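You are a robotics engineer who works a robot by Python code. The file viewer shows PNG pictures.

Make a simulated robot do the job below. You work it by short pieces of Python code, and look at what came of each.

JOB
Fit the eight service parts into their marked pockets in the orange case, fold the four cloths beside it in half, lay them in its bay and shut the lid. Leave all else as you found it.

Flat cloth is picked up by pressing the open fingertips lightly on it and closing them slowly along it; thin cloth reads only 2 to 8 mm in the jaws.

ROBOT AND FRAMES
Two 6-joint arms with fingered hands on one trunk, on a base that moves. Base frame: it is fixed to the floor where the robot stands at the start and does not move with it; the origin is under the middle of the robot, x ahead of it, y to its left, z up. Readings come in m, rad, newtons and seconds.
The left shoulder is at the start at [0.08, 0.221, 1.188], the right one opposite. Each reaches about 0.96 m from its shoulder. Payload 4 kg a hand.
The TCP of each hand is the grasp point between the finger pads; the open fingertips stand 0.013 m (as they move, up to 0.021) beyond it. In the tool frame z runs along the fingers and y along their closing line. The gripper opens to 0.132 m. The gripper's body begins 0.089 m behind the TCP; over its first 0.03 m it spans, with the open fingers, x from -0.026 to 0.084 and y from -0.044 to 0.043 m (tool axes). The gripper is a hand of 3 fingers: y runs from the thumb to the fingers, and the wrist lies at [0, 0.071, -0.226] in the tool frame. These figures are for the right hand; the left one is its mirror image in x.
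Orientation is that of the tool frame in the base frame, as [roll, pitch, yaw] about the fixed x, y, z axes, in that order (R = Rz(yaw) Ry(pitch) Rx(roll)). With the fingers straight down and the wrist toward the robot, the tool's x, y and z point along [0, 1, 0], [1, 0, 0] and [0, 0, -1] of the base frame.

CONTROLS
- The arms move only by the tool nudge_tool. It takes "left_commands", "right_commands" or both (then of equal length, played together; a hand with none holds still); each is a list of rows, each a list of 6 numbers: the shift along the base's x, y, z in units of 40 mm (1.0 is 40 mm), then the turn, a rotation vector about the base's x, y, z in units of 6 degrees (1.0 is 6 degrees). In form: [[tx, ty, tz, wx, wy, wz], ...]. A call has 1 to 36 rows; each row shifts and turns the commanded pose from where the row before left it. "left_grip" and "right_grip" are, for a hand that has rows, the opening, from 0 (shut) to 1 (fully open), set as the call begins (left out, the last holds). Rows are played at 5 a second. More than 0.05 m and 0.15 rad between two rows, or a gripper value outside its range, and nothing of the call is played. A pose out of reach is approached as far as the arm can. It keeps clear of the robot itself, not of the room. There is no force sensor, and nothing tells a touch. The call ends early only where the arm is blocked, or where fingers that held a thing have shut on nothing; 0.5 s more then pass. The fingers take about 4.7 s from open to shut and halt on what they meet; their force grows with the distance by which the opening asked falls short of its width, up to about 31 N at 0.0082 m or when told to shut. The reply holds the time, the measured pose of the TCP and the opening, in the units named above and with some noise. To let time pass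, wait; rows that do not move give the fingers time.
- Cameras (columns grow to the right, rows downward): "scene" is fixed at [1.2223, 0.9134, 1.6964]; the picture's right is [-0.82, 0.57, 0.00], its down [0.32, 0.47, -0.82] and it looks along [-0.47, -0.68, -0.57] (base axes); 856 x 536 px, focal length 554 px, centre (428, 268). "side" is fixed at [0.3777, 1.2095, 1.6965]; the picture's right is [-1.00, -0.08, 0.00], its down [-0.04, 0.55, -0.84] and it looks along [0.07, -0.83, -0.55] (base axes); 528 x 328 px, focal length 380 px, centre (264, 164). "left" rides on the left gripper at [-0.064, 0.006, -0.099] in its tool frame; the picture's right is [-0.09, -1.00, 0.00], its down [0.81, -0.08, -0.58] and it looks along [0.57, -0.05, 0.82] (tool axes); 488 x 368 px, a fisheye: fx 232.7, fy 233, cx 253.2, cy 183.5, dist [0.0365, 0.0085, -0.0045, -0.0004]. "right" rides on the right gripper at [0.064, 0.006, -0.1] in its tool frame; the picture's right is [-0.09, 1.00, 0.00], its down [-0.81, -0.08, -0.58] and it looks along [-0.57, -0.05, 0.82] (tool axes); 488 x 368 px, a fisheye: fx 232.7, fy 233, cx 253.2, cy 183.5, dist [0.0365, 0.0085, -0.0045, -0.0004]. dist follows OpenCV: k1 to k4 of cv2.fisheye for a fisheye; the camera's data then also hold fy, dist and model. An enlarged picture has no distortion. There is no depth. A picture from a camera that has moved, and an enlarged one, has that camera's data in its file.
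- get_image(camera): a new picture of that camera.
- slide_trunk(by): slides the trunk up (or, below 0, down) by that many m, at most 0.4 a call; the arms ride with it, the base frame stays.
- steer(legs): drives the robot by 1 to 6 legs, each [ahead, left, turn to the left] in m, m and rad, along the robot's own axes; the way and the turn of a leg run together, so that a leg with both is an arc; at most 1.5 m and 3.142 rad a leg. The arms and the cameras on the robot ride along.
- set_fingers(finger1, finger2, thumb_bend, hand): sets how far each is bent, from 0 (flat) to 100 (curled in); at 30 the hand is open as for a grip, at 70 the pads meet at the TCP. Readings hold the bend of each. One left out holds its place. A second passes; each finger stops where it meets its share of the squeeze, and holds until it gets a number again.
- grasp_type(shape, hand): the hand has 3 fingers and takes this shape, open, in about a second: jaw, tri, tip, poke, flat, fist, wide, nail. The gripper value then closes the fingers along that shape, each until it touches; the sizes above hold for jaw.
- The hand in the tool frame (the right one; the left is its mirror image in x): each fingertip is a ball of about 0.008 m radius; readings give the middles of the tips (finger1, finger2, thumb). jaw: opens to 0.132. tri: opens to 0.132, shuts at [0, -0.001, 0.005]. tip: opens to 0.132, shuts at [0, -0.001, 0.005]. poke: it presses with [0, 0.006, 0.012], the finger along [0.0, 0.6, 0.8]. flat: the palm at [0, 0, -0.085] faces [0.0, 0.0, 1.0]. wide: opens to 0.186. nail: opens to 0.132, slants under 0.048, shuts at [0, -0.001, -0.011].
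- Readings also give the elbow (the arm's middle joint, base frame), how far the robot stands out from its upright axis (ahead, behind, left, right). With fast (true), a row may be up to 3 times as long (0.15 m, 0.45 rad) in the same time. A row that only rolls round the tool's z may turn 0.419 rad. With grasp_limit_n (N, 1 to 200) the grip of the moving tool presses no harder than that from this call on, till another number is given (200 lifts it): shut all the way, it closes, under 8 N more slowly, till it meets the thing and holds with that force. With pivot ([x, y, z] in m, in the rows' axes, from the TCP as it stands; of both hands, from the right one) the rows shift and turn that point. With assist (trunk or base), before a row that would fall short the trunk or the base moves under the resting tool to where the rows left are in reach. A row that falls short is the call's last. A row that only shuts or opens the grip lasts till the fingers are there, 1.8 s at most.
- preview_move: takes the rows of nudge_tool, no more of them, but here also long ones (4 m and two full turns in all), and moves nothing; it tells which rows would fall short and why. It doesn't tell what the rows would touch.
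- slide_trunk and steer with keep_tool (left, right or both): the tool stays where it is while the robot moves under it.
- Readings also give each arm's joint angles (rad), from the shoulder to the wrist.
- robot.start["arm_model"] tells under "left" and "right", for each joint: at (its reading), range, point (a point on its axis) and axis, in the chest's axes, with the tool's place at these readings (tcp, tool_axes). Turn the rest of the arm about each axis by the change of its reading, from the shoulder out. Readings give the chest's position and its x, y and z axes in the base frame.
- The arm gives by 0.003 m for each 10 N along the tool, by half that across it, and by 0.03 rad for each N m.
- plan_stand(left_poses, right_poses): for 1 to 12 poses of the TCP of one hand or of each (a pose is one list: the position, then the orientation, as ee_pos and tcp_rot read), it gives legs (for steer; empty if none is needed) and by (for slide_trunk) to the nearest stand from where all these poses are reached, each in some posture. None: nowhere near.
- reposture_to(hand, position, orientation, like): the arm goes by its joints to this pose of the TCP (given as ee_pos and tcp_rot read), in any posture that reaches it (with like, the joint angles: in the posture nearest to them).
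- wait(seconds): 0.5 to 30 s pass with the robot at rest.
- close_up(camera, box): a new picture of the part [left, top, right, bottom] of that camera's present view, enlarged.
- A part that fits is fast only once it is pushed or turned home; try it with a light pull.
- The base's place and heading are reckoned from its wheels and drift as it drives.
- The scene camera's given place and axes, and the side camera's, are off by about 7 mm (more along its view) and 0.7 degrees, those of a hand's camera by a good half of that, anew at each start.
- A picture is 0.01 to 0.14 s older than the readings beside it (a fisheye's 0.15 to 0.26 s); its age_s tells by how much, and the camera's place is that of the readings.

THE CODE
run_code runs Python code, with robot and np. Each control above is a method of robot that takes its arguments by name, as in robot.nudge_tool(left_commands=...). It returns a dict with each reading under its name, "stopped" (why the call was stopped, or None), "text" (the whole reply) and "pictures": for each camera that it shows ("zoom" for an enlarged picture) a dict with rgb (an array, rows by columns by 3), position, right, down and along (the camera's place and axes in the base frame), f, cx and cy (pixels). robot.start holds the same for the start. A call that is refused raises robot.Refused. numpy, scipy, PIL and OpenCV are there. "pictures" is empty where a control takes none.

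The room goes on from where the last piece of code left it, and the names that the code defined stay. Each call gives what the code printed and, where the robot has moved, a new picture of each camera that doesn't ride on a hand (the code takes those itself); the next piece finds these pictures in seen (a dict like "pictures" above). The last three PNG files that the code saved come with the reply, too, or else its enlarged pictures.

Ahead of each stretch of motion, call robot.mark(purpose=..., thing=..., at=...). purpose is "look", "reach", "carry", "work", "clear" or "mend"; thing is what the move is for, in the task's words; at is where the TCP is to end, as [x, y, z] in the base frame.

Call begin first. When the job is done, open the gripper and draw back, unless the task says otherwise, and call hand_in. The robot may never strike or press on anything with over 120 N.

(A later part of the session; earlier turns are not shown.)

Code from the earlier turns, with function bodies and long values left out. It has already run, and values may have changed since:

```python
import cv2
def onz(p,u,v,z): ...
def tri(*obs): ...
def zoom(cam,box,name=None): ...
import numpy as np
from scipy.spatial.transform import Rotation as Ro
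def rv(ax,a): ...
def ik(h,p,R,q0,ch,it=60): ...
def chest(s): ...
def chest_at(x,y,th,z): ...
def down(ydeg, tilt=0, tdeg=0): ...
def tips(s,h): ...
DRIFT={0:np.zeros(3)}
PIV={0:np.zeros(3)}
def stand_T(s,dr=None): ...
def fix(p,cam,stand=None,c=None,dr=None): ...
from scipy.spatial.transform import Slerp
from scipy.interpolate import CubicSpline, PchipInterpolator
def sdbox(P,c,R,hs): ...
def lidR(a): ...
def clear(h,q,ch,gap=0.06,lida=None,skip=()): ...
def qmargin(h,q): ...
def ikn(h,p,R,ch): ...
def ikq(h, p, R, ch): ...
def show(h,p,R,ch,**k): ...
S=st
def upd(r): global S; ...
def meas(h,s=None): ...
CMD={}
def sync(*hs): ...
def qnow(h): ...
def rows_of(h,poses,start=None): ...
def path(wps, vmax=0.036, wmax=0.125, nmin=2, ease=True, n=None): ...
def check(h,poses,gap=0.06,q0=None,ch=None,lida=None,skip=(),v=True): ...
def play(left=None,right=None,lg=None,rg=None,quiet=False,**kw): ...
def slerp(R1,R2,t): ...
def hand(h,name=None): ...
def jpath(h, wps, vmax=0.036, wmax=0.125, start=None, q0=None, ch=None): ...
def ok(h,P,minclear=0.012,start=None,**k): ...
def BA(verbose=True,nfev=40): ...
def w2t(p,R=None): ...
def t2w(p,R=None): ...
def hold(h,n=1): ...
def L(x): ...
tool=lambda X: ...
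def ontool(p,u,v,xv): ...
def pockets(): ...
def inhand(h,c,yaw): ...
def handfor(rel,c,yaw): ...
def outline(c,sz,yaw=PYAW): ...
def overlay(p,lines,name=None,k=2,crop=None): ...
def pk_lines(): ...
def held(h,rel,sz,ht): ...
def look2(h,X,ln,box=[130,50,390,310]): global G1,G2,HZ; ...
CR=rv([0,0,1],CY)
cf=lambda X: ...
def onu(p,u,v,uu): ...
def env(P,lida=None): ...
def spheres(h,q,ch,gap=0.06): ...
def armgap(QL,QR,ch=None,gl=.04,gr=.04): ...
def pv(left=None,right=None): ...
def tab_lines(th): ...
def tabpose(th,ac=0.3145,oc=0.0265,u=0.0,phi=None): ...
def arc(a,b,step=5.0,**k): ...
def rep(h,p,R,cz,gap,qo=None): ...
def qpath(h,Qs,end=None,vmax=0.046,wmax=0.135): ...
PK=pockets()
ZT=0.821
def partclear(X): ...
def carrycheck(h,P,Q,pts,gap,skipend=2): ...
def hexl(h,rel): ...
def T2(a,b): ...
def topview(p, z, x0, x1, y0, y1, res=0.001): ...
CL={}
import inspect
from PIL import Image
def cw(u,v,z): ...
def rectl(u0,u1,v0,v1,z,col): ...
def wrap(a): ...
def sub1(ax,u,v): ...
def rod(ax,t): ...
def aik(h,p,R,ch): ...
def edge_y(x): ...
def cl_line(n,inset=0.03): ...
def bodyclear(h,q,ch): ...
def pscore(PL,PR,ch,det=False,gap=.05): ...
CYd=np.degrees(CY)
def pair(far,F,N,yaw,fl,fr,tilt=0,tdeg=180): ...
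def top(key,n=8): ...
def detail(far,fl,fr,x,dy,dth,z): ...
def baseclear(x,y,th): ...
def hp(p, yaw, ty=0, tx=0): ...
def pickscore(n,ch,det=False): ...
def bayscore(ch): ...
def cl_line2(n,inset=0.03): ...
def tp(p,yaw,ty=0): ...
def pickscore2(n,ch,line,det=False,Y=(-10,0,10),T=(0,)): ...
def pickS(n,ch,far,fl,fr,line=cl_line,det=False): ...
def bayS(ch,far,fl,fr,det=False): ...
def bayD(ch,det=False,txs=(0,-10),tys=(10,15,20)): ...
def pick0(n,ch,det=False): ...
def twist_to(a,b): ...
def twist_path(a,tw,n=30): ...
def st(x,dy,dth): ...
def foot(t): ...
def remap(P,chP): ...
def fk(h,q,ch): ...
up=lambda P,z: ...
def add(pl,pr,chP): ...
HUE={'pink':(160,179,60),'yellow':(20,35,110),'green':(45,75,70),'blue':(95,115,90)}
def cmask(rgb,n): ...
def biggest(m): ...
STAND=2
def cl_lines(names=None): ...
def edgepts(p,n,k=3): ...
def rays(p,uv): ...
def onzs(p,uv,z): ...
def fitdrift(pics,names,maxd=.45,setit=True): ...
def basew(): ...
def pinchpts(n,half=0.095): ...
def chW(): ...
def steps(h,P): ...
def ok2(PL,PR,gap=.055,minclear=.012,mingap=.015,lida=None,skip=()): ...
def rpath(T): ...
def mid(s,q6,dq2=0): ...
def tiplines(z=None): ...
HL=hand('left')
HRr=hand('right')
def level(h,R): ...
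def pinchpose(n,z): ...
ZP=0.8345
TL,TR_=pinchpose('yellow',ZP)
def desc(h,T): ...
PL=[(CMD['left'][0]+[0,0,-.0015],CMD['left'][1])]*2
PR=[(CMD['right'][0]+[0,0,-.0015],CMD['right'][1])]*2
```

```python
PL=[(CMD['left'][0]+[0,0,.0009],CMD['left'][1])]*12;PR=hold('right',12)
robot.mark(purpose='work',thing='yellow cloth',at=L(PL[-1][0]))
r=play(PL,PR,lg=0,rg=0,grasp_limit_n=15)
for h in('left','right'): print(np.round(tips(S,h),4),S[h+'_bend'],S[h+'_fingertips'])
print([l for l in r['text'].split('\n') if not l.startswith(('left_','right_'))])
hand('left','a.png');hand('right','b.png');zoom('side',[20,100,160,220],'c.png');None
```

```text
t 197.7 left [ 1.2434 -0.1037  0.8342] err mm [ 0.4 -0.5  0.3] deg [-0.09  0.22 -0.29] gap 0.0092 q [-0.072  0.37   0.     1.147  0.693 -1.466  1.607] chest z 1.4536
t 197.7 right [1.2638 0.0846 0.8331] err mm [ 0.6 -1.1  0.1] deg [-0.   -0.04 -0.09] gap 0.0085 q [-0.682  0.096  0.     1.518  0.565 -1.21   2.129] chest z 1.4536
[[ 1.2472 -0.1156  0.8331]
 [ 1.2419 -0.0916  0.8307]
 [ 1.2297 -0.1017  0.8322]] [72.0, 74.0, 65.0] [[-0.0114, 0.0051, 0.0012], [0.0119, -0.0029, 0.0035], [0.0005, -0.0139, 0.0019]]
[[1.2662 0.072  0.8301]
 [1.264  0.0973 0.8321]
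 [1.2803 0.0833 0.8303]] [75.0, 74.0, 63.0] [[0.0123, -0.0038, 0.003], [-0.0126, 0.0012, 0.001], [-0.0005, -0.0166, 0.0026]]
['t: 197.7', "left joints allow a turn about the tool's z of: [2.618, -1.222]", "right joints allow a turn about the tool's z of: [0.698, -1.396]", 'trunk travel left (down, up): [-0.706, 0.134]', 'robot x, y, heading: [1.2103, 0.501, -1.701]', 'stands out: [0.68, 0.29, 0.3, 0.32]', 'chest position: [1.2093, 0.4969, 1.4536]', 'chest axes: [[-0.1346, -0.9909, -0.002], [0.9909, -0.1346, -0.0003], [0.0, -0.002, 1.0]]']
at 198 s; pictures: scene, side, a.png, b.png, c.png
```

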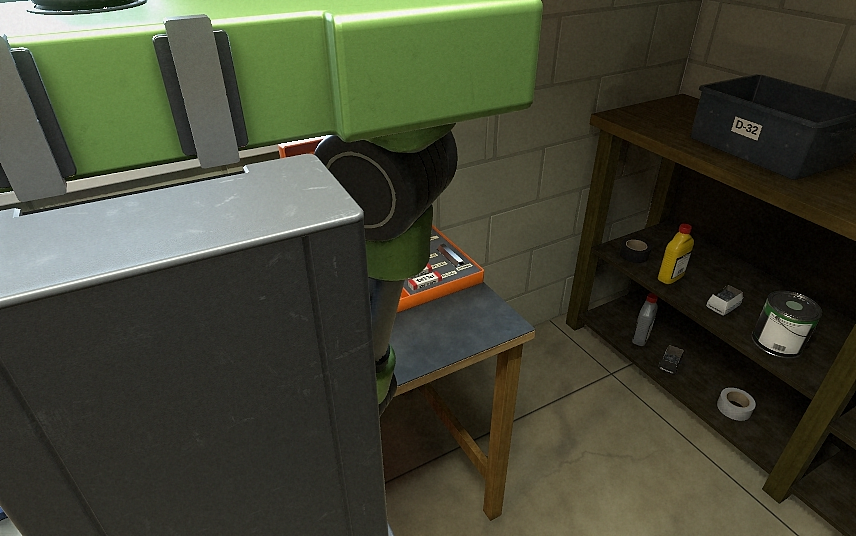

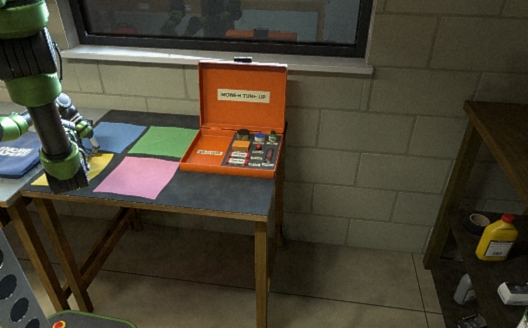

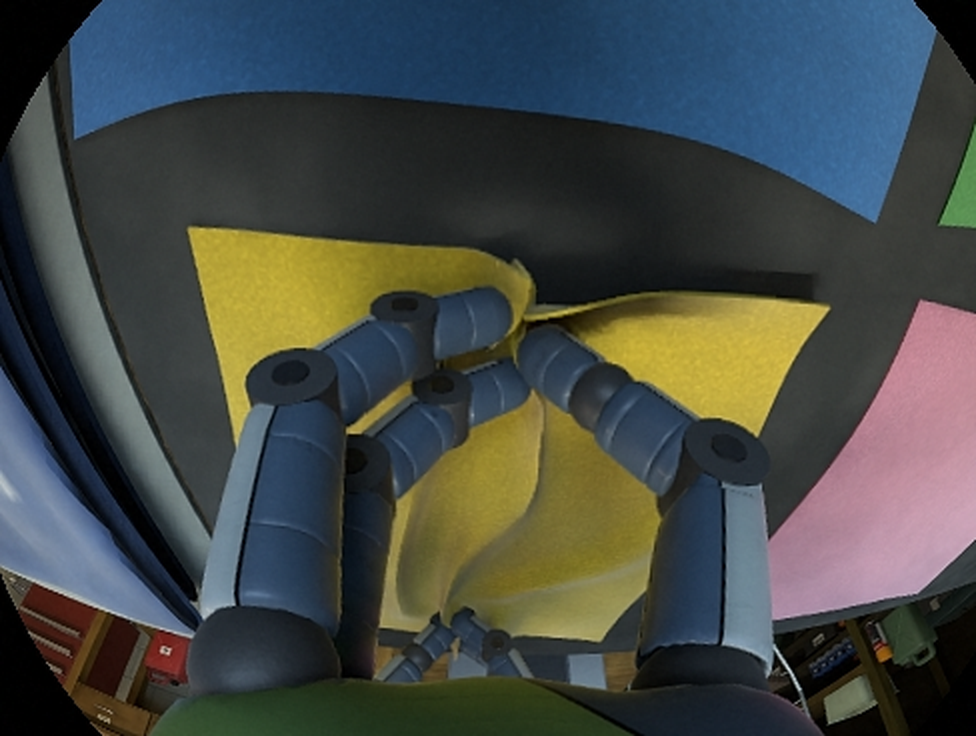

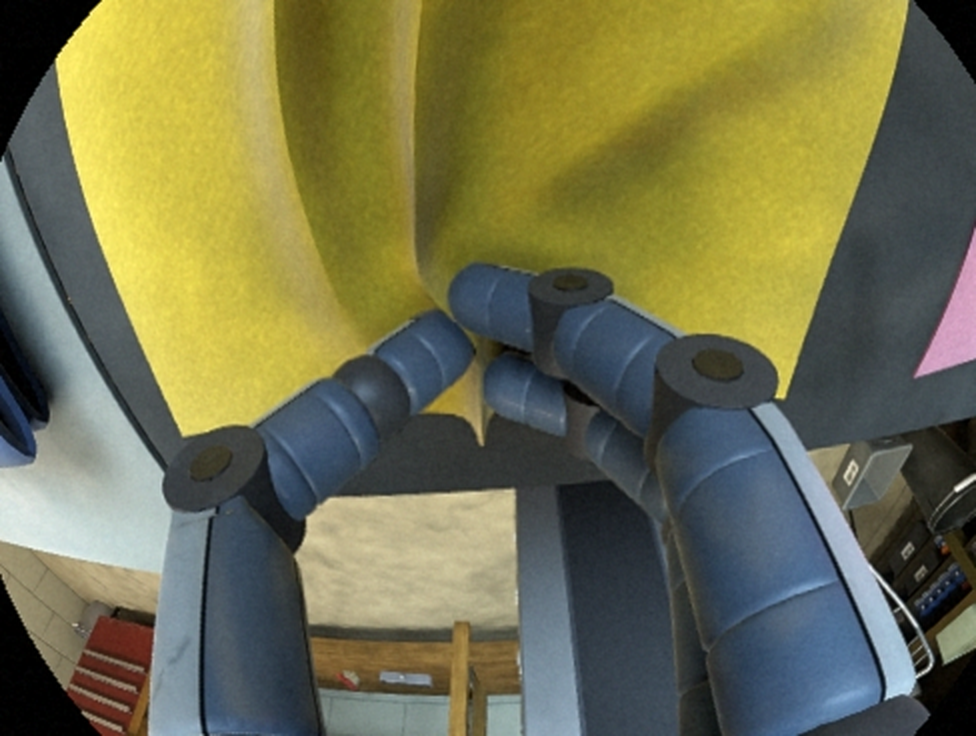

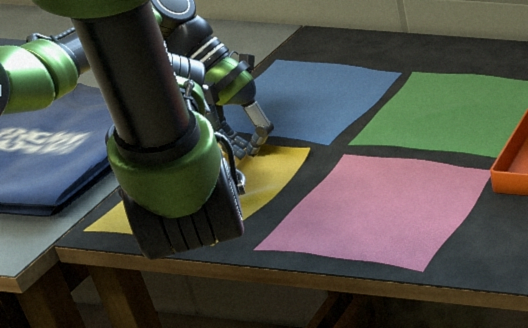

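```python
ex=CMD['left'][1][:,1].copy();ex[2]=0;ey=np.array([-ex[1],ex[0],0])
TL=(CMD['left'][0]+ex*.005-ey*.002+[0,0,.165],CMD['left'][1]);TR_=(CMD['right'][0]-ex*.008+ey*.002+[0,0,.166],CMD['right'][1])
ss=[.03,.09,.18,.29,.41,.53,.65,.77,.87,.95,1,1,1]
PL=[(CMD['left'][0]+(TL[0]-CMD['left'][0])*s,TL[1]) for s in ss];PR=[(CMD['right'][0]+(TR_[0]-CMD['right'][0])*s,TR_[1]) for s in ss]
ok2(PL,PR,gap=.005,mingap=.008)
robot.mark(purpose='work',thing='yellow cloth',at=L(TL[0]))
r=play(PL,PR)
for h in('left','right'): print(np.round(tips(S,h),4),S[h+'_bend'])
HL=hand('left','a.png');HRr=hand('right','b.png');zoom('side',[20,80,160,200],'c.png');None
```

```text
left 13 rows; ik err 0.0001; max dq 0.06; margin 0.18 j6 @10 {} end q [-0.06  0.41  0.    1.56  0.71 -1.82  1.9 ]
right 13 rows; ik err 0.0000; max dq 0.05; margin 0.38 j6 @10 {} end q [-0.67  0.16  0.    1.93  0.53 -1.63  2.37]
arm gap (0.01, 'fore', 'palm', 10) body 0.119 steps [0.02 0.  ] [0.02 0.  ]
t 200.4 left [ 1.2485 -0.106   0.998 ] err mm [ 0.7 -0.2 -0.9] deg [-0.09  0.22 -0.29] gap 0.0076 q [-0.061  0.405  0.     1.578  0.717 -1.829  1.901] chest z 1.4535
t 200.4 right [1.2565 0.0867 0.9984] err mm [ 1.  -1.8 -0.6] deg [-0.12 -0.03 -0.09] gap 0.0085 q [-0.67   0.154  0.     1.937  0.531 -1.625  2.37 ] chest z 1.4535
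[[ 1.2497 -0.1184  0.9974]
 [ 1.248  -0.0943  0.9936]
 [ 1.2366 -0.1049  0.9967]] [73.0, 74.0, 65.0]
[[1.26   0.0754 0.9953]
 [1.2567 0.0994 0.9974]
 [1.2723 0.085  0.9964]] [75.0, 74.0, 63.0]
at 201 s; pictures: scene, side, a.png, b.png, c.png
```

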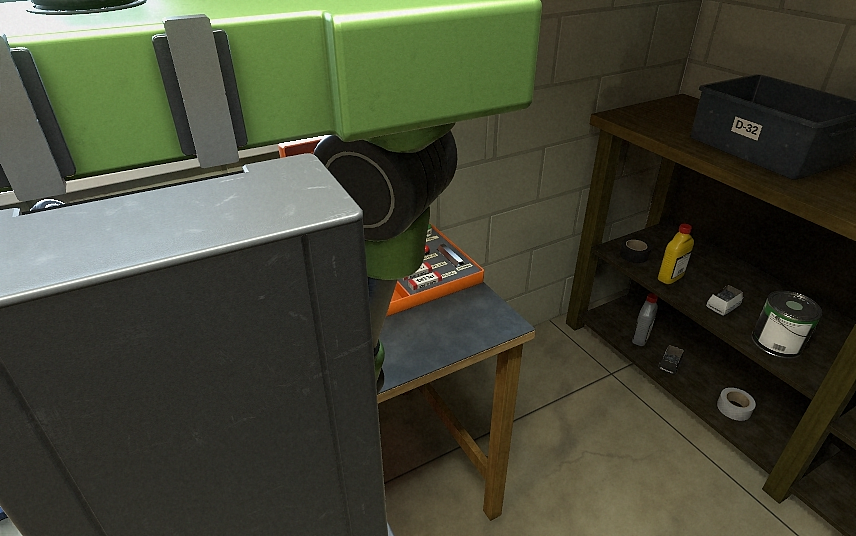

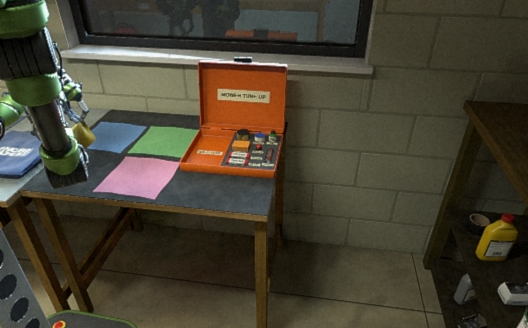

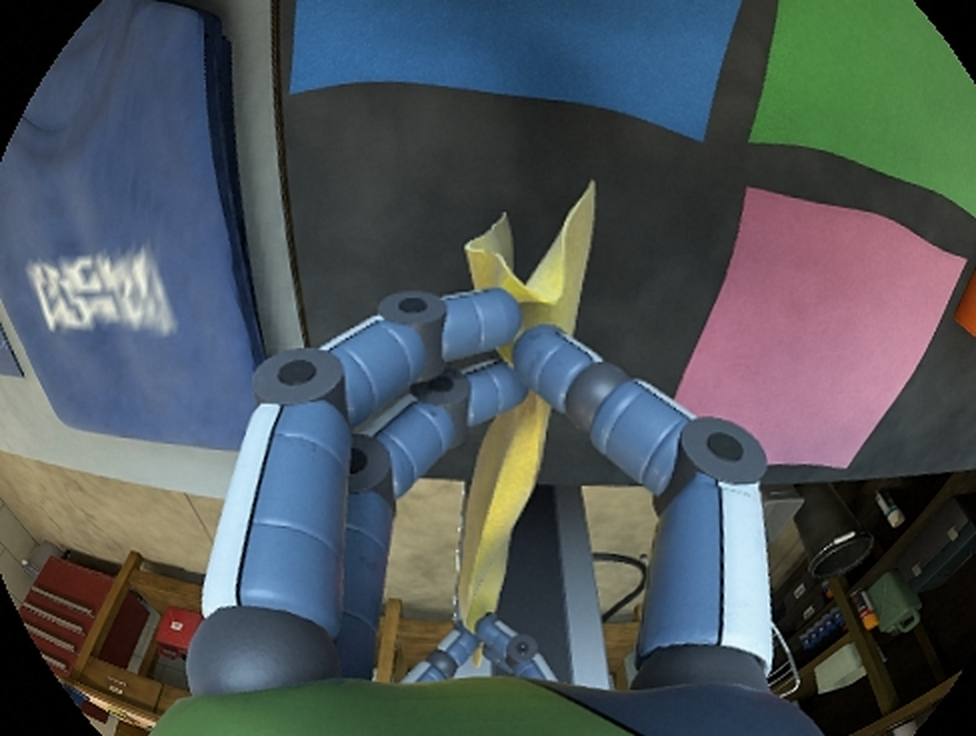

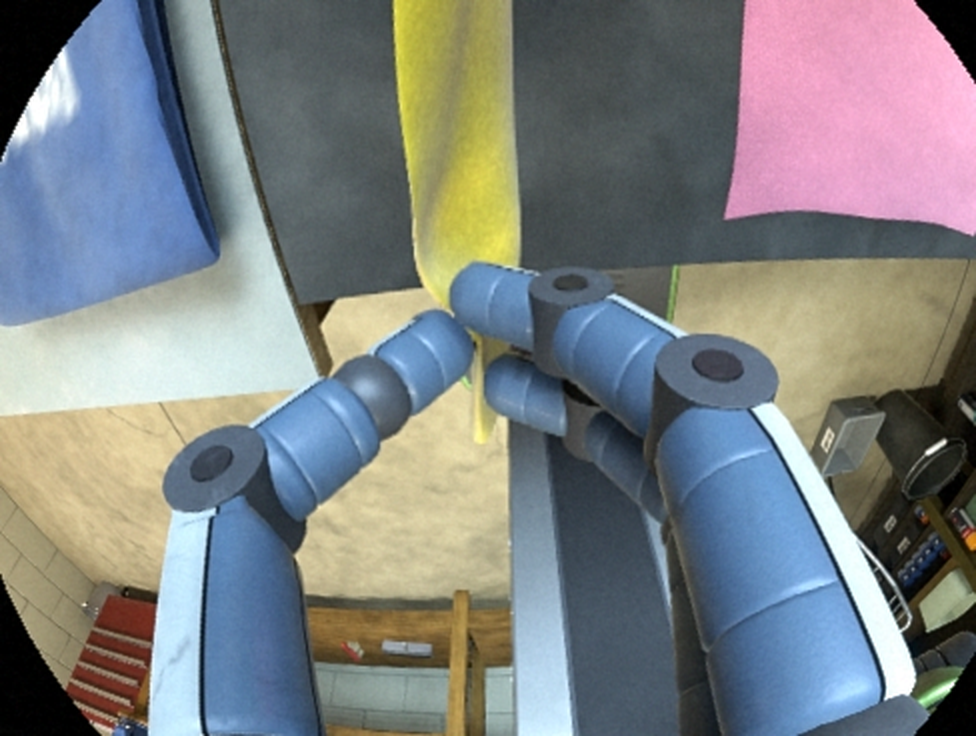

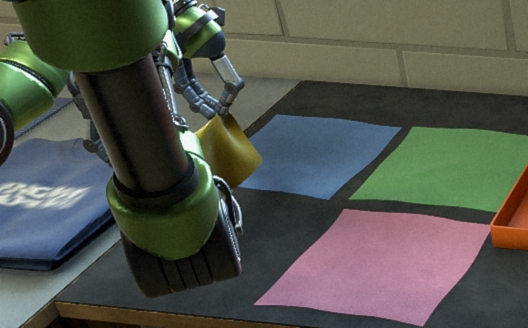

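```python
def newstand():
    global STAND
    Rs,ts=stand_T(STAND);b=np.r_[S['robot x, y, heading'][:2],0];th=DRIFT[STAND][2];STAND=max(DRIFT)+1
    PIV[STAND]=b;DRIFT[STAND]=np.r_[(Rs@b+ts-b)[:2],th]
def sweep(a,tw,z):
    worst={}
    for t in twist_path(a,tw,15):
        ch=chest_at(*t,z)
        for h in('left','right'):
            for k,(d,nm) in clear(h,qnow(h),ch,.02,None,('low',)).items():
                if d<worst.get(k,(9,))[0]:worst[k]=(round(float(d),3),h,nm)
    bc=min(baseclear(*t) for t in twist_path(a,tw));print({k:v for k,v in worst.items() if v[0]<.15},'base %.3f'%bc);return min(v[0] for v in worst.values()),bc
SA=st(.945,.13,-7);tw=twist_to(basew(),SA);print(tw)
c,bc=sweep(basew(),tw,1.4536);assert c>.05 and bc>.04
robot.mark(purpose='carry',thing='yellow cloth',at=L(w2t(fk('left',qnow('left'),chest_at(*SA,1.4536))[0])))
r=upd(robot.steer(legs=[[float(x) for x in tw]]));sync();newstand()
print([l for l in r['text'].split('\n') if not l.startswith(('left_','right_'))],S['left_finger_gap'],S['right_finger_gap'])
HL=hand('left');HRr=hand('right');fitdrift([('left',HL),('right',HRr)],['pink','green','blue'])
print(basew(),SA)
overlay(fix(HL,'left'),cl_lines(['pink','green','blue']),'a.png');overlay(fix(HRr,'right'),cl_lines(['pink','green','blue']),'b.png');zoom('side',[80,70,260,190],'c.png');None
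```

```text
[0.2355736108835371, -0.20916331682450778, -0.0980386435531777]
{'lid': (0.108, 'left', 'fing'), 'sill': (0.122, 'left', 'cam')} base 0.074
['t: 204.2', 'trunk travel left (down, up): [-0.706, 0.134]', 'robot x, y, heading: [0.9559, 0.3068, -1.805]', 'stands out: [0.68, 0.29, 0.3, 0.32]', 'chest position: [0.9548, 0.3054, 1.4536]', 'chest axes: [[-0.2296, -0.9733, -0.002], [0.9733, -0.2296, -0.0008], [0.0003, -0.0021, 1.0]]'] 0.0071 0.0085
drift [-0.0131 -0.0059  0.0135 -0.0009] n 1228 inl 501 rms 0.0007
[ 0.9428  0.3009 -1.7915] [ 0.945   0.3006 -1.7907]
at 206 s; pictures: scene, side, a.png, b.png, c.png
```

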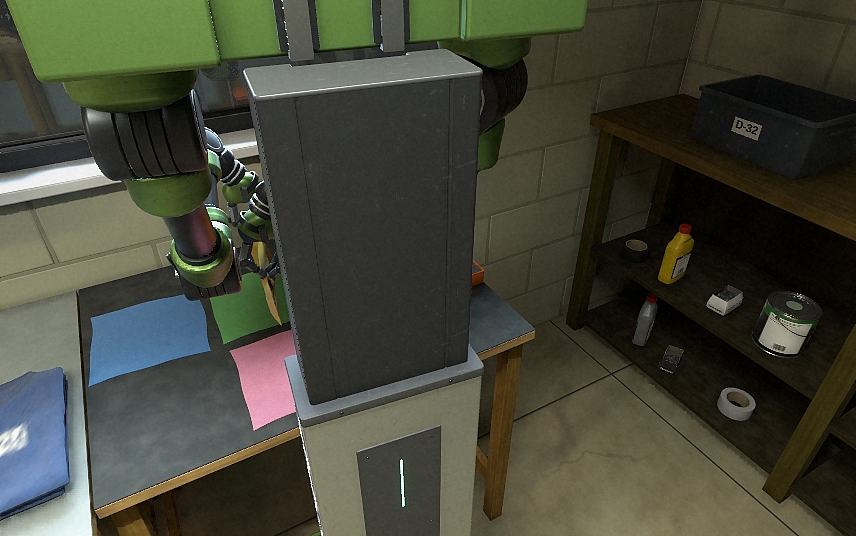

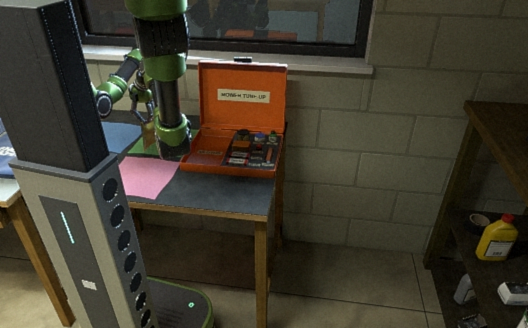

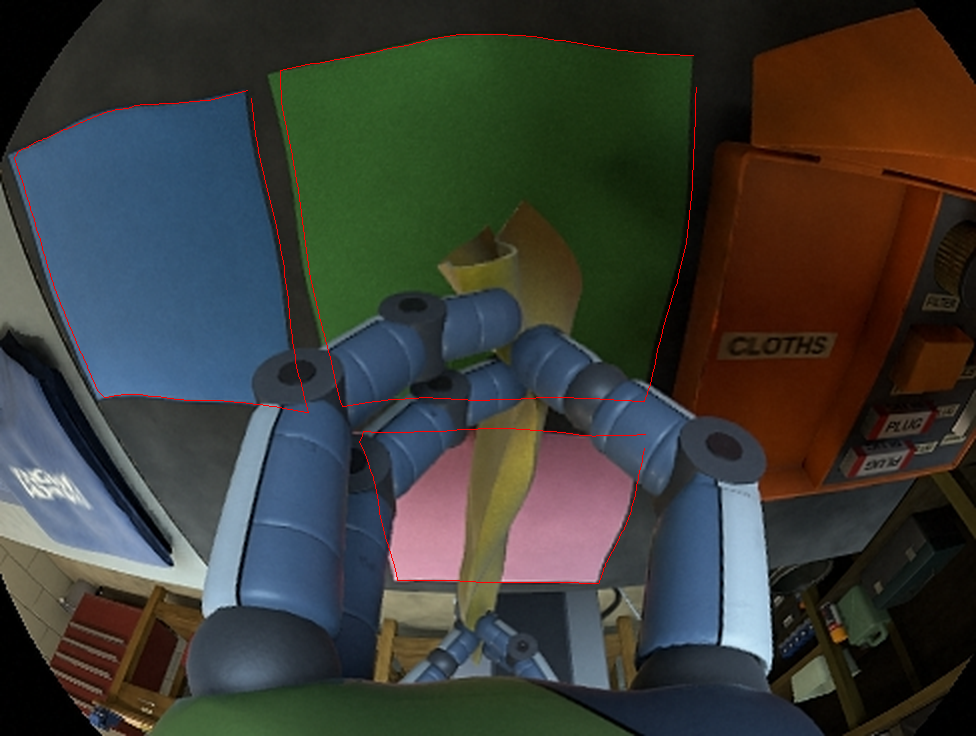

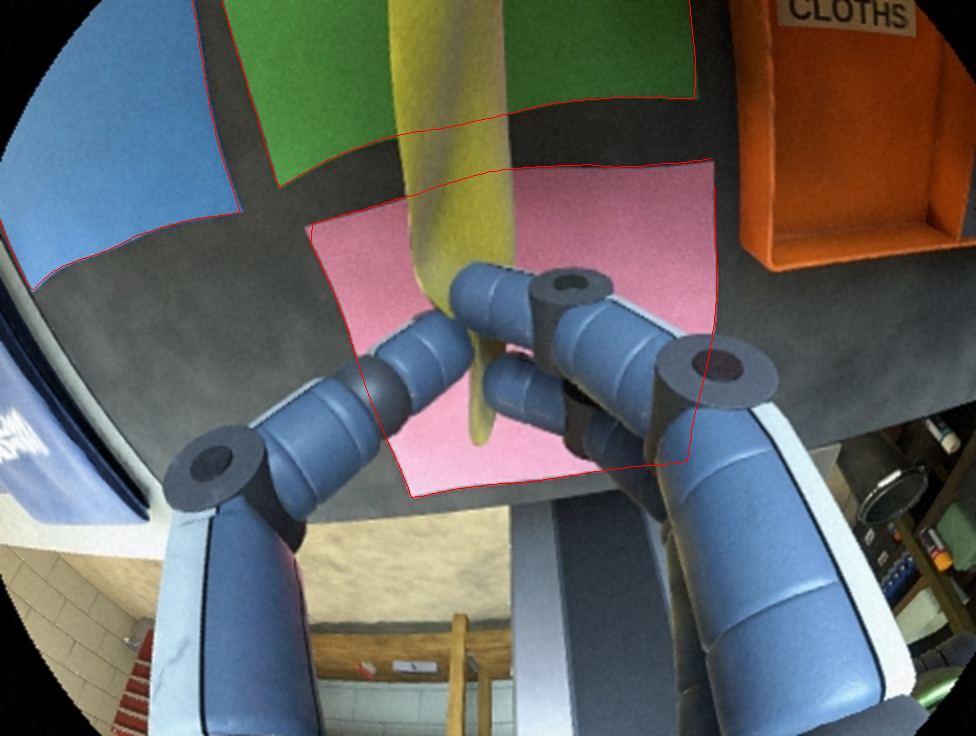

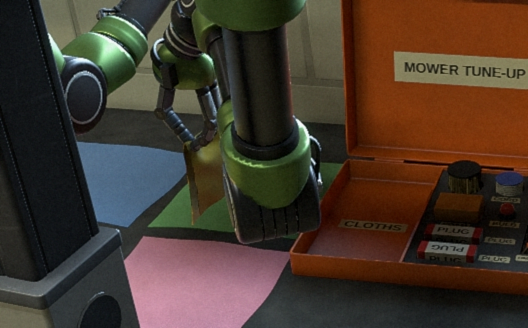

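```python
def cmask(rgb,n):
    hsv=cv2.cvtColor(cv2.GaussianBlur(rgb,(3,3),0),cv2.COLOR_RGB2HSV);a,b,s=HUE[n]
    m=((hsv[...,0]>=a)&(hsv[...,0]<=b)&(hsv[...,1]>s)&(hsv[...,2]>45)).astype('uint8');return cv2.morphologyEx(m,cv2.MORPH_OPEN,np.ones((3,3),'uint8'))
HL=hand('left');HRr=hand('right');nm=['pink','green','blue']
for pics in([('left',HL)],[('right',HRr)],[('left',HL),('right',HRr)]): fitdrift(pics,nm)
bay=[rectl(.03,.19,-.142,.142,.861,(0,255,0)),rectl(.03,.19,-.142,.142,.825,(0,255,255))]
ia=overlay(fix(HL,'left'),cl_lines(nm)+bay);ib=overlay(fix(HRr,'right'),cl_lines(nm)+bay)
Image.fromarray(np.hstack([np.array(ia),np.array(ib)])).save('a.png')
G1=zoom('scene',[210,220,330,340],'b.png');G2=zoom('side',[115,105,185,160]);Image.fromarray(G2['rgb']).resize((G2['rgb'].shape[1]*2,G2['rgb'].shape[0]*2),Image.LANCZOS).save('c.png');print(G1['rgb'].shape,G2['rgb'].shape)
for h in('left','right'): print(h,[L(t2w(t)) for t in tips(S,h)])
```

```text
drift [-0.0174 -0.0047  0.016   0.0003] n 535 inl 299 rms 0.0006
drift [-0.0128 -0.0054  0.0138 -0.0018] n 789 inl 395 rms 0.0006
drift [-0.0123 -0.005   0.0126 -0.0013] n 1323 inl 556 rms 0.0008
(536, 856, 3) (328, 528, 3)
left [[0.9309, -0.3153, 0.9978], [0.9313, -0.2911, 0.994], [0.919, -0.3007, 0.9971]]
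right [[0.9571, -0.1231, 0.9951], [0.9558, -0.0989, 0.9973], [0.9701, -0.1145, 0.9963]]
at 212 s; pictures: a.png, b.png, c.png
```

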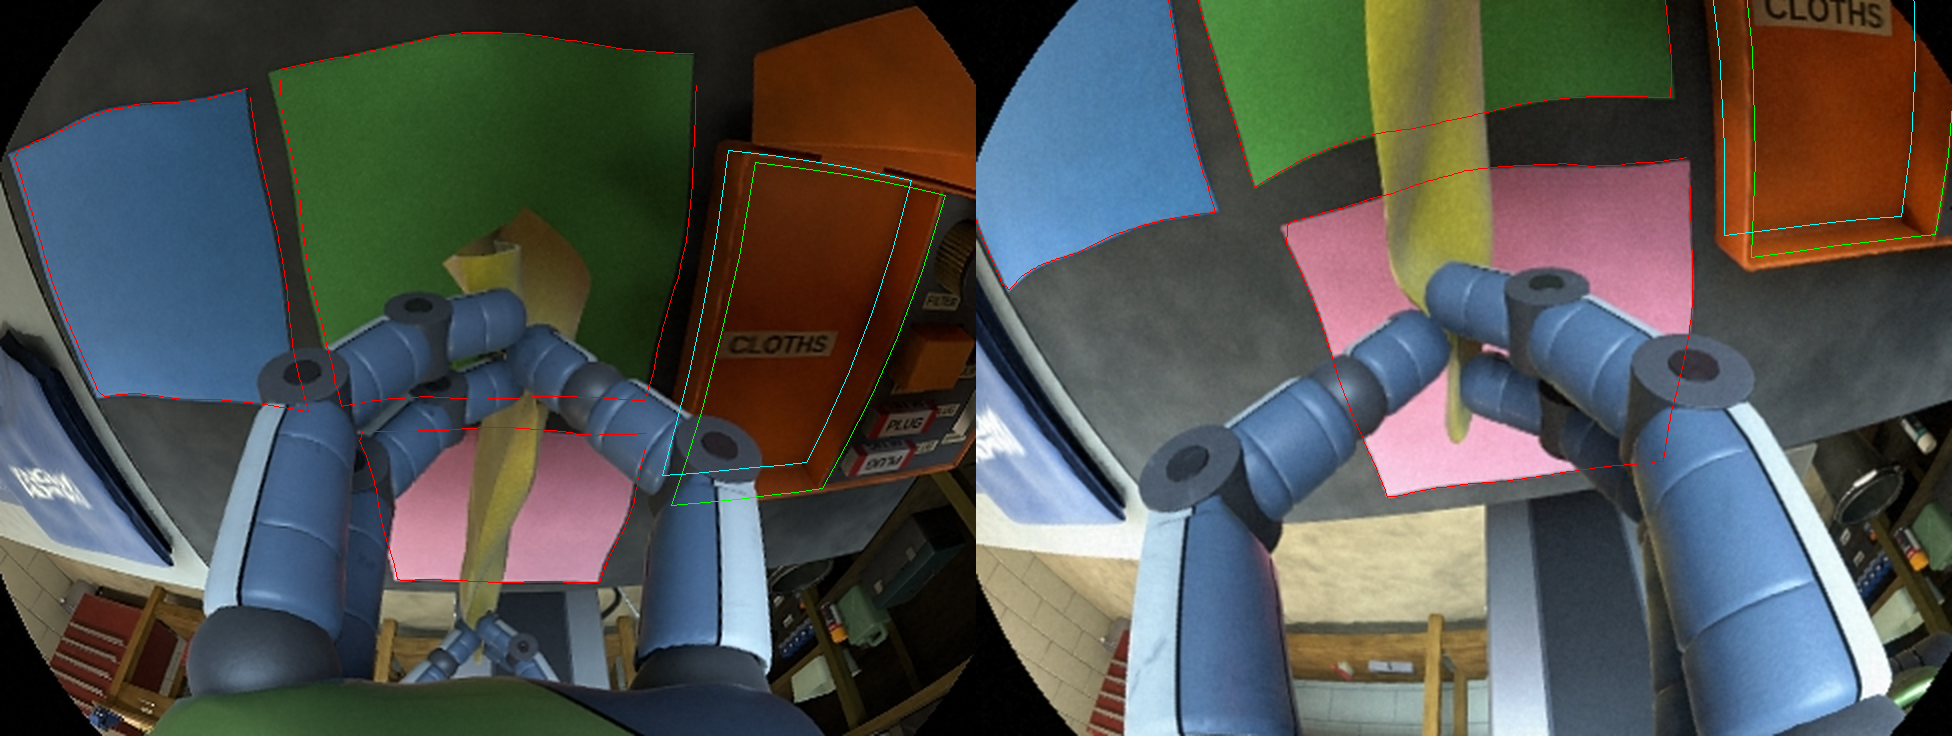

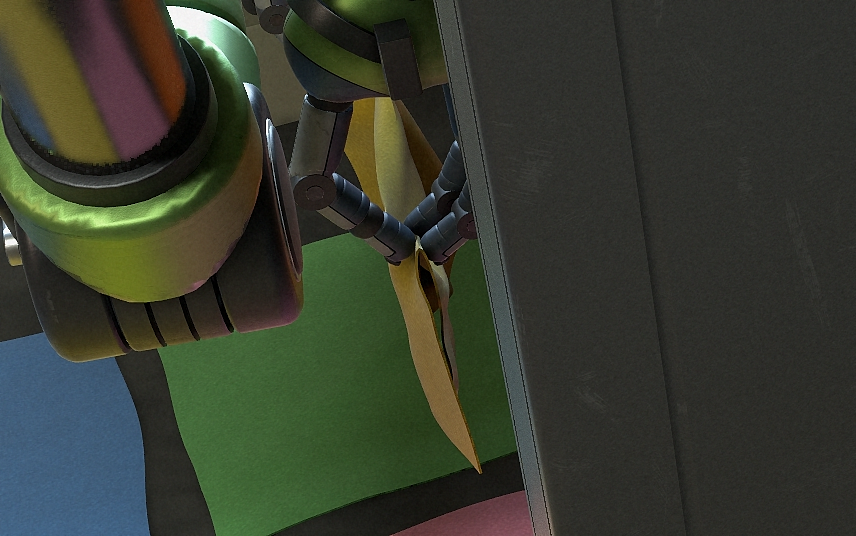

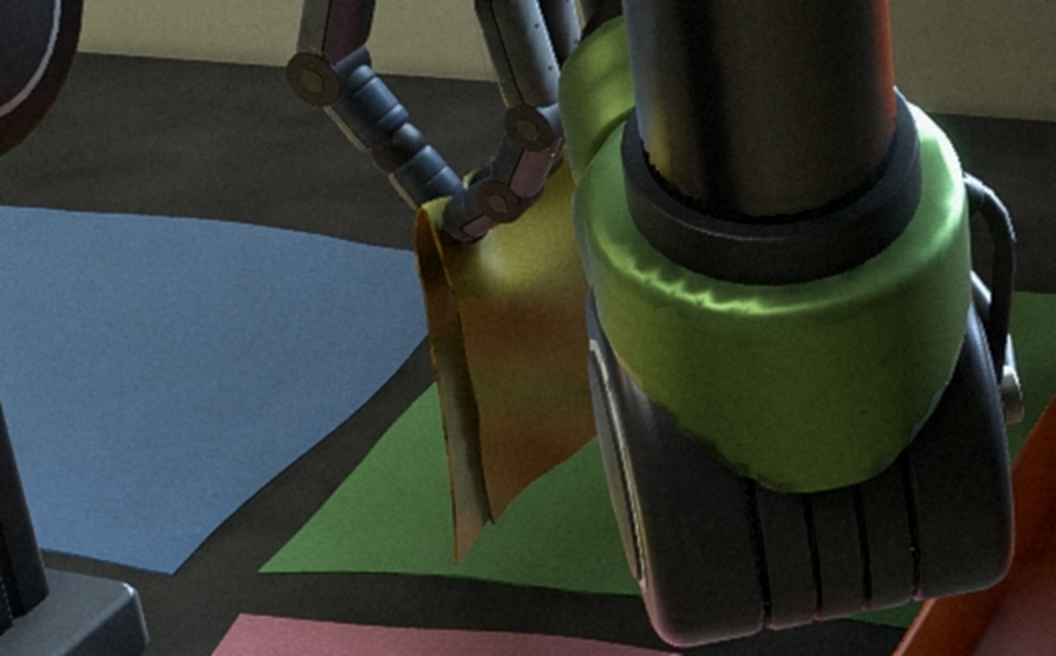

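```python
g1=fix(G1,'scene');g2=fix(G2,'side')
for a,b in(((480,473),(457,563)),((458,388),(492,523)),((417,238),(425,205))):
    X,e=tri((g1,*a),(g2,b[0]/2,b[1]/2));print(np.round(X,4),np.round(e,4))
hl=fix(HL,'left')
for uv in((525,208),(590,280),(500,226),(445,262)):
    print(uv,[L(onz(hl,uv[0]/2,uv[1]/2,z)) for z in(.99,.95,.9,.88)])
print(cf(t2w(CMD['left'][0])),cf(t2w(CMD['right'][0])))
```

```text
[ 0.9643 -0.0653  0.8844] [0. 0.]
[ 0.9582 -0.0991  0.8962] [0.014 0.014]
[ 0.9638 -0.0967  1.0072] [0.0023 0.0023]
(525, 208) [[0.9198, -0.3407, 0.99], [0.9194, -0.3296, 0.95], [0.919, -0.3158, 0.9], [0.9188, -0.3103, 0.88]]
(590, 280) [[0.904, -0.3193, 0.99], [0.8981, -0.3008, 0.95], [0.8907, -0.2777, 0.9], [0.8878, -0.2684, 0.88]]
(500, 226) [[0.9265, -0.3366, 0.99], [0.9285, -0.3241, 0.95], [0.931, -0.3085, 0.9], [0.9319, -0.3023, 0.88]]
(445, 262) [[0.942, -0.3284, 0.99], [0.9494, -0.313, 0.95], [0.9587, -0.2938, 0.9], [0.9624, -0.2861, 0.88]]
[ 0.3297 -0.1087  0.9984] [0.3393 0.0839 0.9983]
at 212 s; pictures: none, as the robot has not moved
```

```python
def poff(h):
    t=np.array(S[h+'_fingertips']);return ((t[0]+t[1])/2+t[2])/2
def pinchW(h):
    p,R=t2w(*CMD[h]);return p+R@poff(h)
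def laypath(uf=.068,zf=.856,vc=-.004,tyl=14,tyr=10,tx=6,pre=()):
    span=np.linalg.norm((pinchW('left')-pinchW('right'))[:2]);out={}
    K=list(pre)+[(.235,.958,.9,0),(.15,.928,1,.3),(.105,.897,1,.7),(uf+.012,zf+.014,1,.95),(uf,zf,1,1)]
    for h,sg,yaw,ty in(('left',-1,CYd,tyl),('right',1,CYd+180,tyr)):
        W=[CMD[h]]
        for u,z,a,b in K:
            X,R=hp(cw(u,vc+sg*span/2,z),yaw,ty*a,tx*b);W.append(w2t(X-R@poff(h),R))
        out[h]=W
    return out,span
def syncpath(WL,WR,dur):
    # both hands through their waypoints on one clock; dur = rows for each stretch
    s=np.r_[0,np.cumsum(dur)];t=np.arange(1,int(round(s[-1]))+1)*s[-1]/int(round(s[-1]));o=[]
    for W in(WL,WR):
        P=np.array([w[0] for w in W]);f=PchipInterpolator(np.r_[-1.,s,s[-1]+1],np.vstack([P[:1],P,P[-1:]]));sl=Slerp(s,Ro.from_matrix([w[1] for w in W]))
        o.append([(f(x),sl(min(x,s[-1])).as_matrix()) for x in t])
    return o
def fingerclear(h,P,gap):
    q=qnow(h);w=(9,)
    for i,(p,R) in enumerate(P):
        q,_=ik(h,p,R,q,chest(S));C,r,nm=spheres(h,q,chW(),gap);k=[j for j,n in enumerate(nm) if n in('tip','fing','cam','palm')];C=C[k];r=r[k]
        D={'divider':sdbox(C,cw(.028,0,.843),CR,np.array([.002,.146,.018])),'outer':sdbox(C,cw(.192,0,.843),CR,np.array([.002,.146,.018])),'front':sdbox(C,cw(0,.144,.843),CR,np.array([.194,.002,.018])),'back':sdbox(C,cw(0,-.144,.843),CR,np.array([.194,.002,.018])),'parts':np.array([partclear(c[None])[0] if False else pc(c) for c in C])}
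        for n,d in D.items():
            if (d-r).min()<w[0]:w=(round(float((d-r).min()),4),n,i)
    return w
print({k:(type(v),v if not isinstance(v,dict) else {a:np.round(b,3) if not isinstance(b,str) else b for a,b in v.items()}) for k,v in PK.items()})
```

```text
{'FOAM': (<class 'numpy.ndarray'>, array([ 0.5806, -0.1776,  0.8552])), 'PLUG1': (<class 'numpy.ndarray'>, array([ 0.5805, -0.1063,  0.8552])), 'PLUG2': (<class 'numpy.ndarray'>, array([ 0.5842, -0.056 ,  0.8552])), 'SPAN': (<class 'numpy.ndarray'>, array([ 0.4584, -0.1187,  0.8552])), 'FILTER': (<class 'numpy.ndarray'>, array([ 0.5819, -0.2659,  0.8552])), 'CORD': (<class 'numpy.ndarray'>, array([ 0.5088, -0.2606,  0.8552])), 'OIL': (<class 'numpy.ndarray'>, array([ 0.4494, -0.2557,  0.8552])), 'BULB': (<class 'numpy.ndarray'>, array([ 0.5053, -0.1753,  0.8552]))}
at 212 s; pictures: none, as the robot has not moved
```

```python
def pc(c): return min(v[0] for v in partclear(c).values())
W,span=laypath();print(span)
PL,PR=syncpath(W['left'],W['right'],[5,4,3,3,2])
ok2(PL,PR,gap=.005,mingap=.008,minclear=.01)
for h,P in(('left',PL),('right',PR)): print(h,fingerclear(h,P,.005),fingerclear(h,P[-1:],.022),np.round(cf(t2w(P[-1][0])),4))
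```

```text
0.1930084648960841
left 17 rows; ik err 0.0000; max dq 0.10; margin 0.23 j6 @0 {'lid': (0.009, 'cam', 16)} end q [-0.51  0.5   0.    0.96  0.65 -0.87  1.85]
right 17 rows; ik err 0.0001; max dq 0.11; margin 0.32 j6 @9 {} end q [ 0.02 -0.16  0.    1.87  0.62 -1.64  1.41]
arm gap (0.017, 'fore', 'palm', 0) body 0.083 steps [0.026 0.05 ] [0.032 0.039]
Traceback (most recent call last):
  File "code118", line 4, in <module>
    ok2(PL,PR,gap=.005,mingap=.008,minclear=.01)
    ~~~^^^^^^^^^^^^^^^^^^^^^^^^^^^^^^^^^^^^^^^^^
  File "code107", line 21, in ok2
    assert c>minclear and g[0]>mingap and b>.02
           ^^^^^^^^^^^^^^^^^^^^^^^^^^^^^^^^^^^^
AssertionError
at 215 s; pictures: scene, side
```

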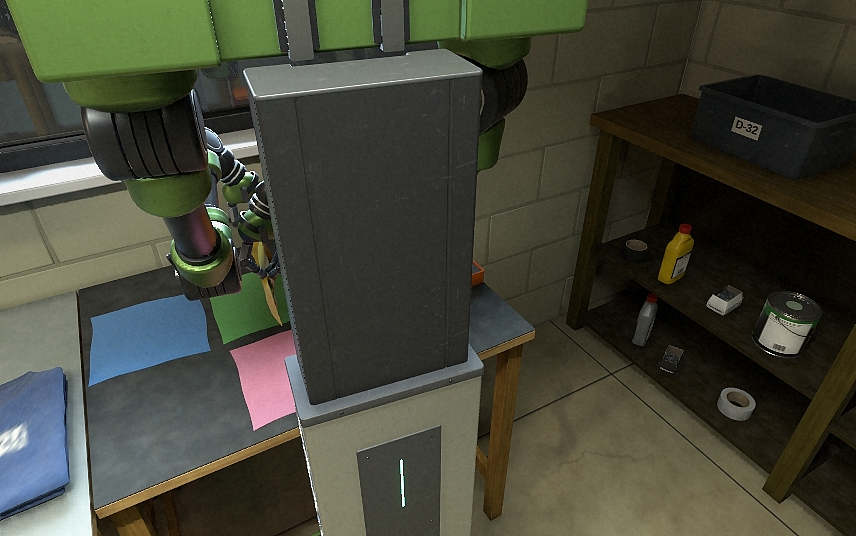

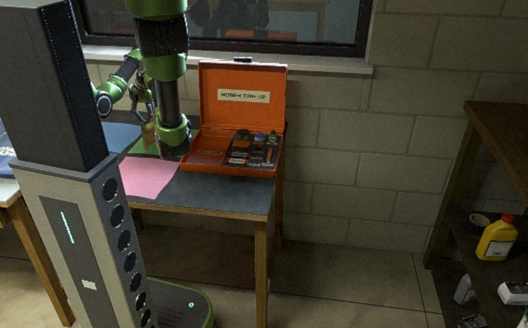

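```python
src=inspect.getsource(env).replace("HINGE+LRm@[0,0.150,0.0],LRm,np.array([.190,.143,.044])","HINGE+LRm@[0,0.150,-0.2],LRm,np.array([.190,.143,.243])");exec(src)
ok2(PL,PR,gap=.005,mingap=.008,minclear=.01)
for h,P in(('left',PL),('right',PR)): print(h,fingerclear(h,P,.005),fingerclear(h,P[-1:],.022),np.round(cf(t2w(P[-1][0])),4))
```

```text
left 17 rows; ik err 0.0000; max dq 0.10; margin 0.23 j6 @0 {'lid': (0.021, 'cam', 9)} end q [-0.51  0.5   0.    0.96  0.65 -0.87  1.85]
right 17 rows; ik err 0.0001; max dq 0.11; margin 0.32 j6 @9 {} end q [ 0.02 -0.16  0.    1.87  0.62 -1.64  1.41]
arm gap (0.017, 'fore', 'palm', 0) body 0.083 steps [0.026 0.05 ] [0.032 0.039]
left (0.0147, 'divider', 16) (0.0103, 'divider', 0) [ 0.074  -0.1     0.8571]
right (0.0026, 'divider', 16) (0.002, 'divider', 0) [0.0594 0.0926 0.8589]
at 218 s; pictures: scene, side
```

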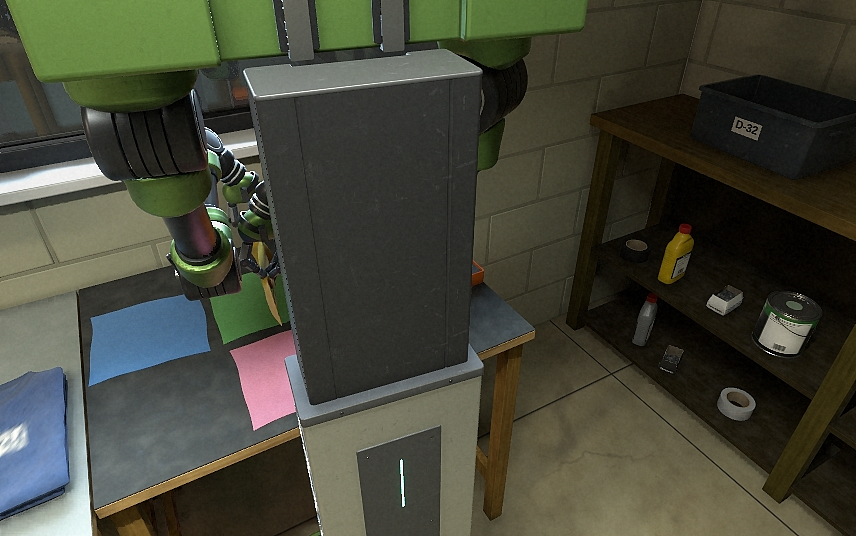

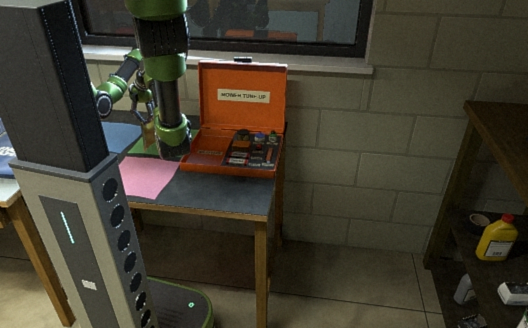

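```python
W,span=laypath(zf=.858)
PL,PR=syncpath(W['left'][:-1],W['right'][:-1],[5,4,3,4])
ok2(PL,PR,gap=.005,mingap=.008,minclear=.01)
robot.mark(purpose='carry',thing='yellow cloth',at=L(W['left'][-1][0]))
r=play(PL,PR)
def views(box=[170,120,250,180]):
    global HL,HRr,G2
    G2=zoom('side',box);HL=hand('left');HRr=hand('right')
    overlay(fix(HL,'left'),bay,'a.png');overlay(fix(HRr,'right'),bay,'b.png');overlay(fix(G2,'side'),[],'c.png')
views()
```

```text
left 16 rows; ik err 0.0001; max dq 0.10; margin 0.23 j6 @0 {'lid': (0.021, 'cam', 9)} end q [-0.5   0.46  0.    1.07  0.62 -0.94  1.89]
right 16 rows; ik err 0.0000; max dq 0.11; margin 0.32 j6 @9 {} end q [-0.01 -0.16  0.    1.92  0.62 -1.65  1.47]
arm gap (0.017, 'fore', 'palm', 0) body 0.084 steps [0.026 0.05 ] [0.032 0.039]
t 224.5 left [ 0.6917 -0.2675  0.8727] err mm [-1.7  0.3 -0.5] deg [-0.05 -0.1  -0.03] gap 0.0051 q [-0.503  0.456  0.     1.084  0.616 -0.942  1.897] chest z 1.4536
t 224.5 right [ 0.6943 -0.0747  0.8746] err mm [-1.3  0.  -0.2] deg [-0.03  0.01  0.15] gap 0.0083 q [-0.01  -0.168  0.     1.925  0.618 -1.656  1.466] chest z 1.4536
at 225 s; pictures: scene, side, a.png, b.png, c.png
```

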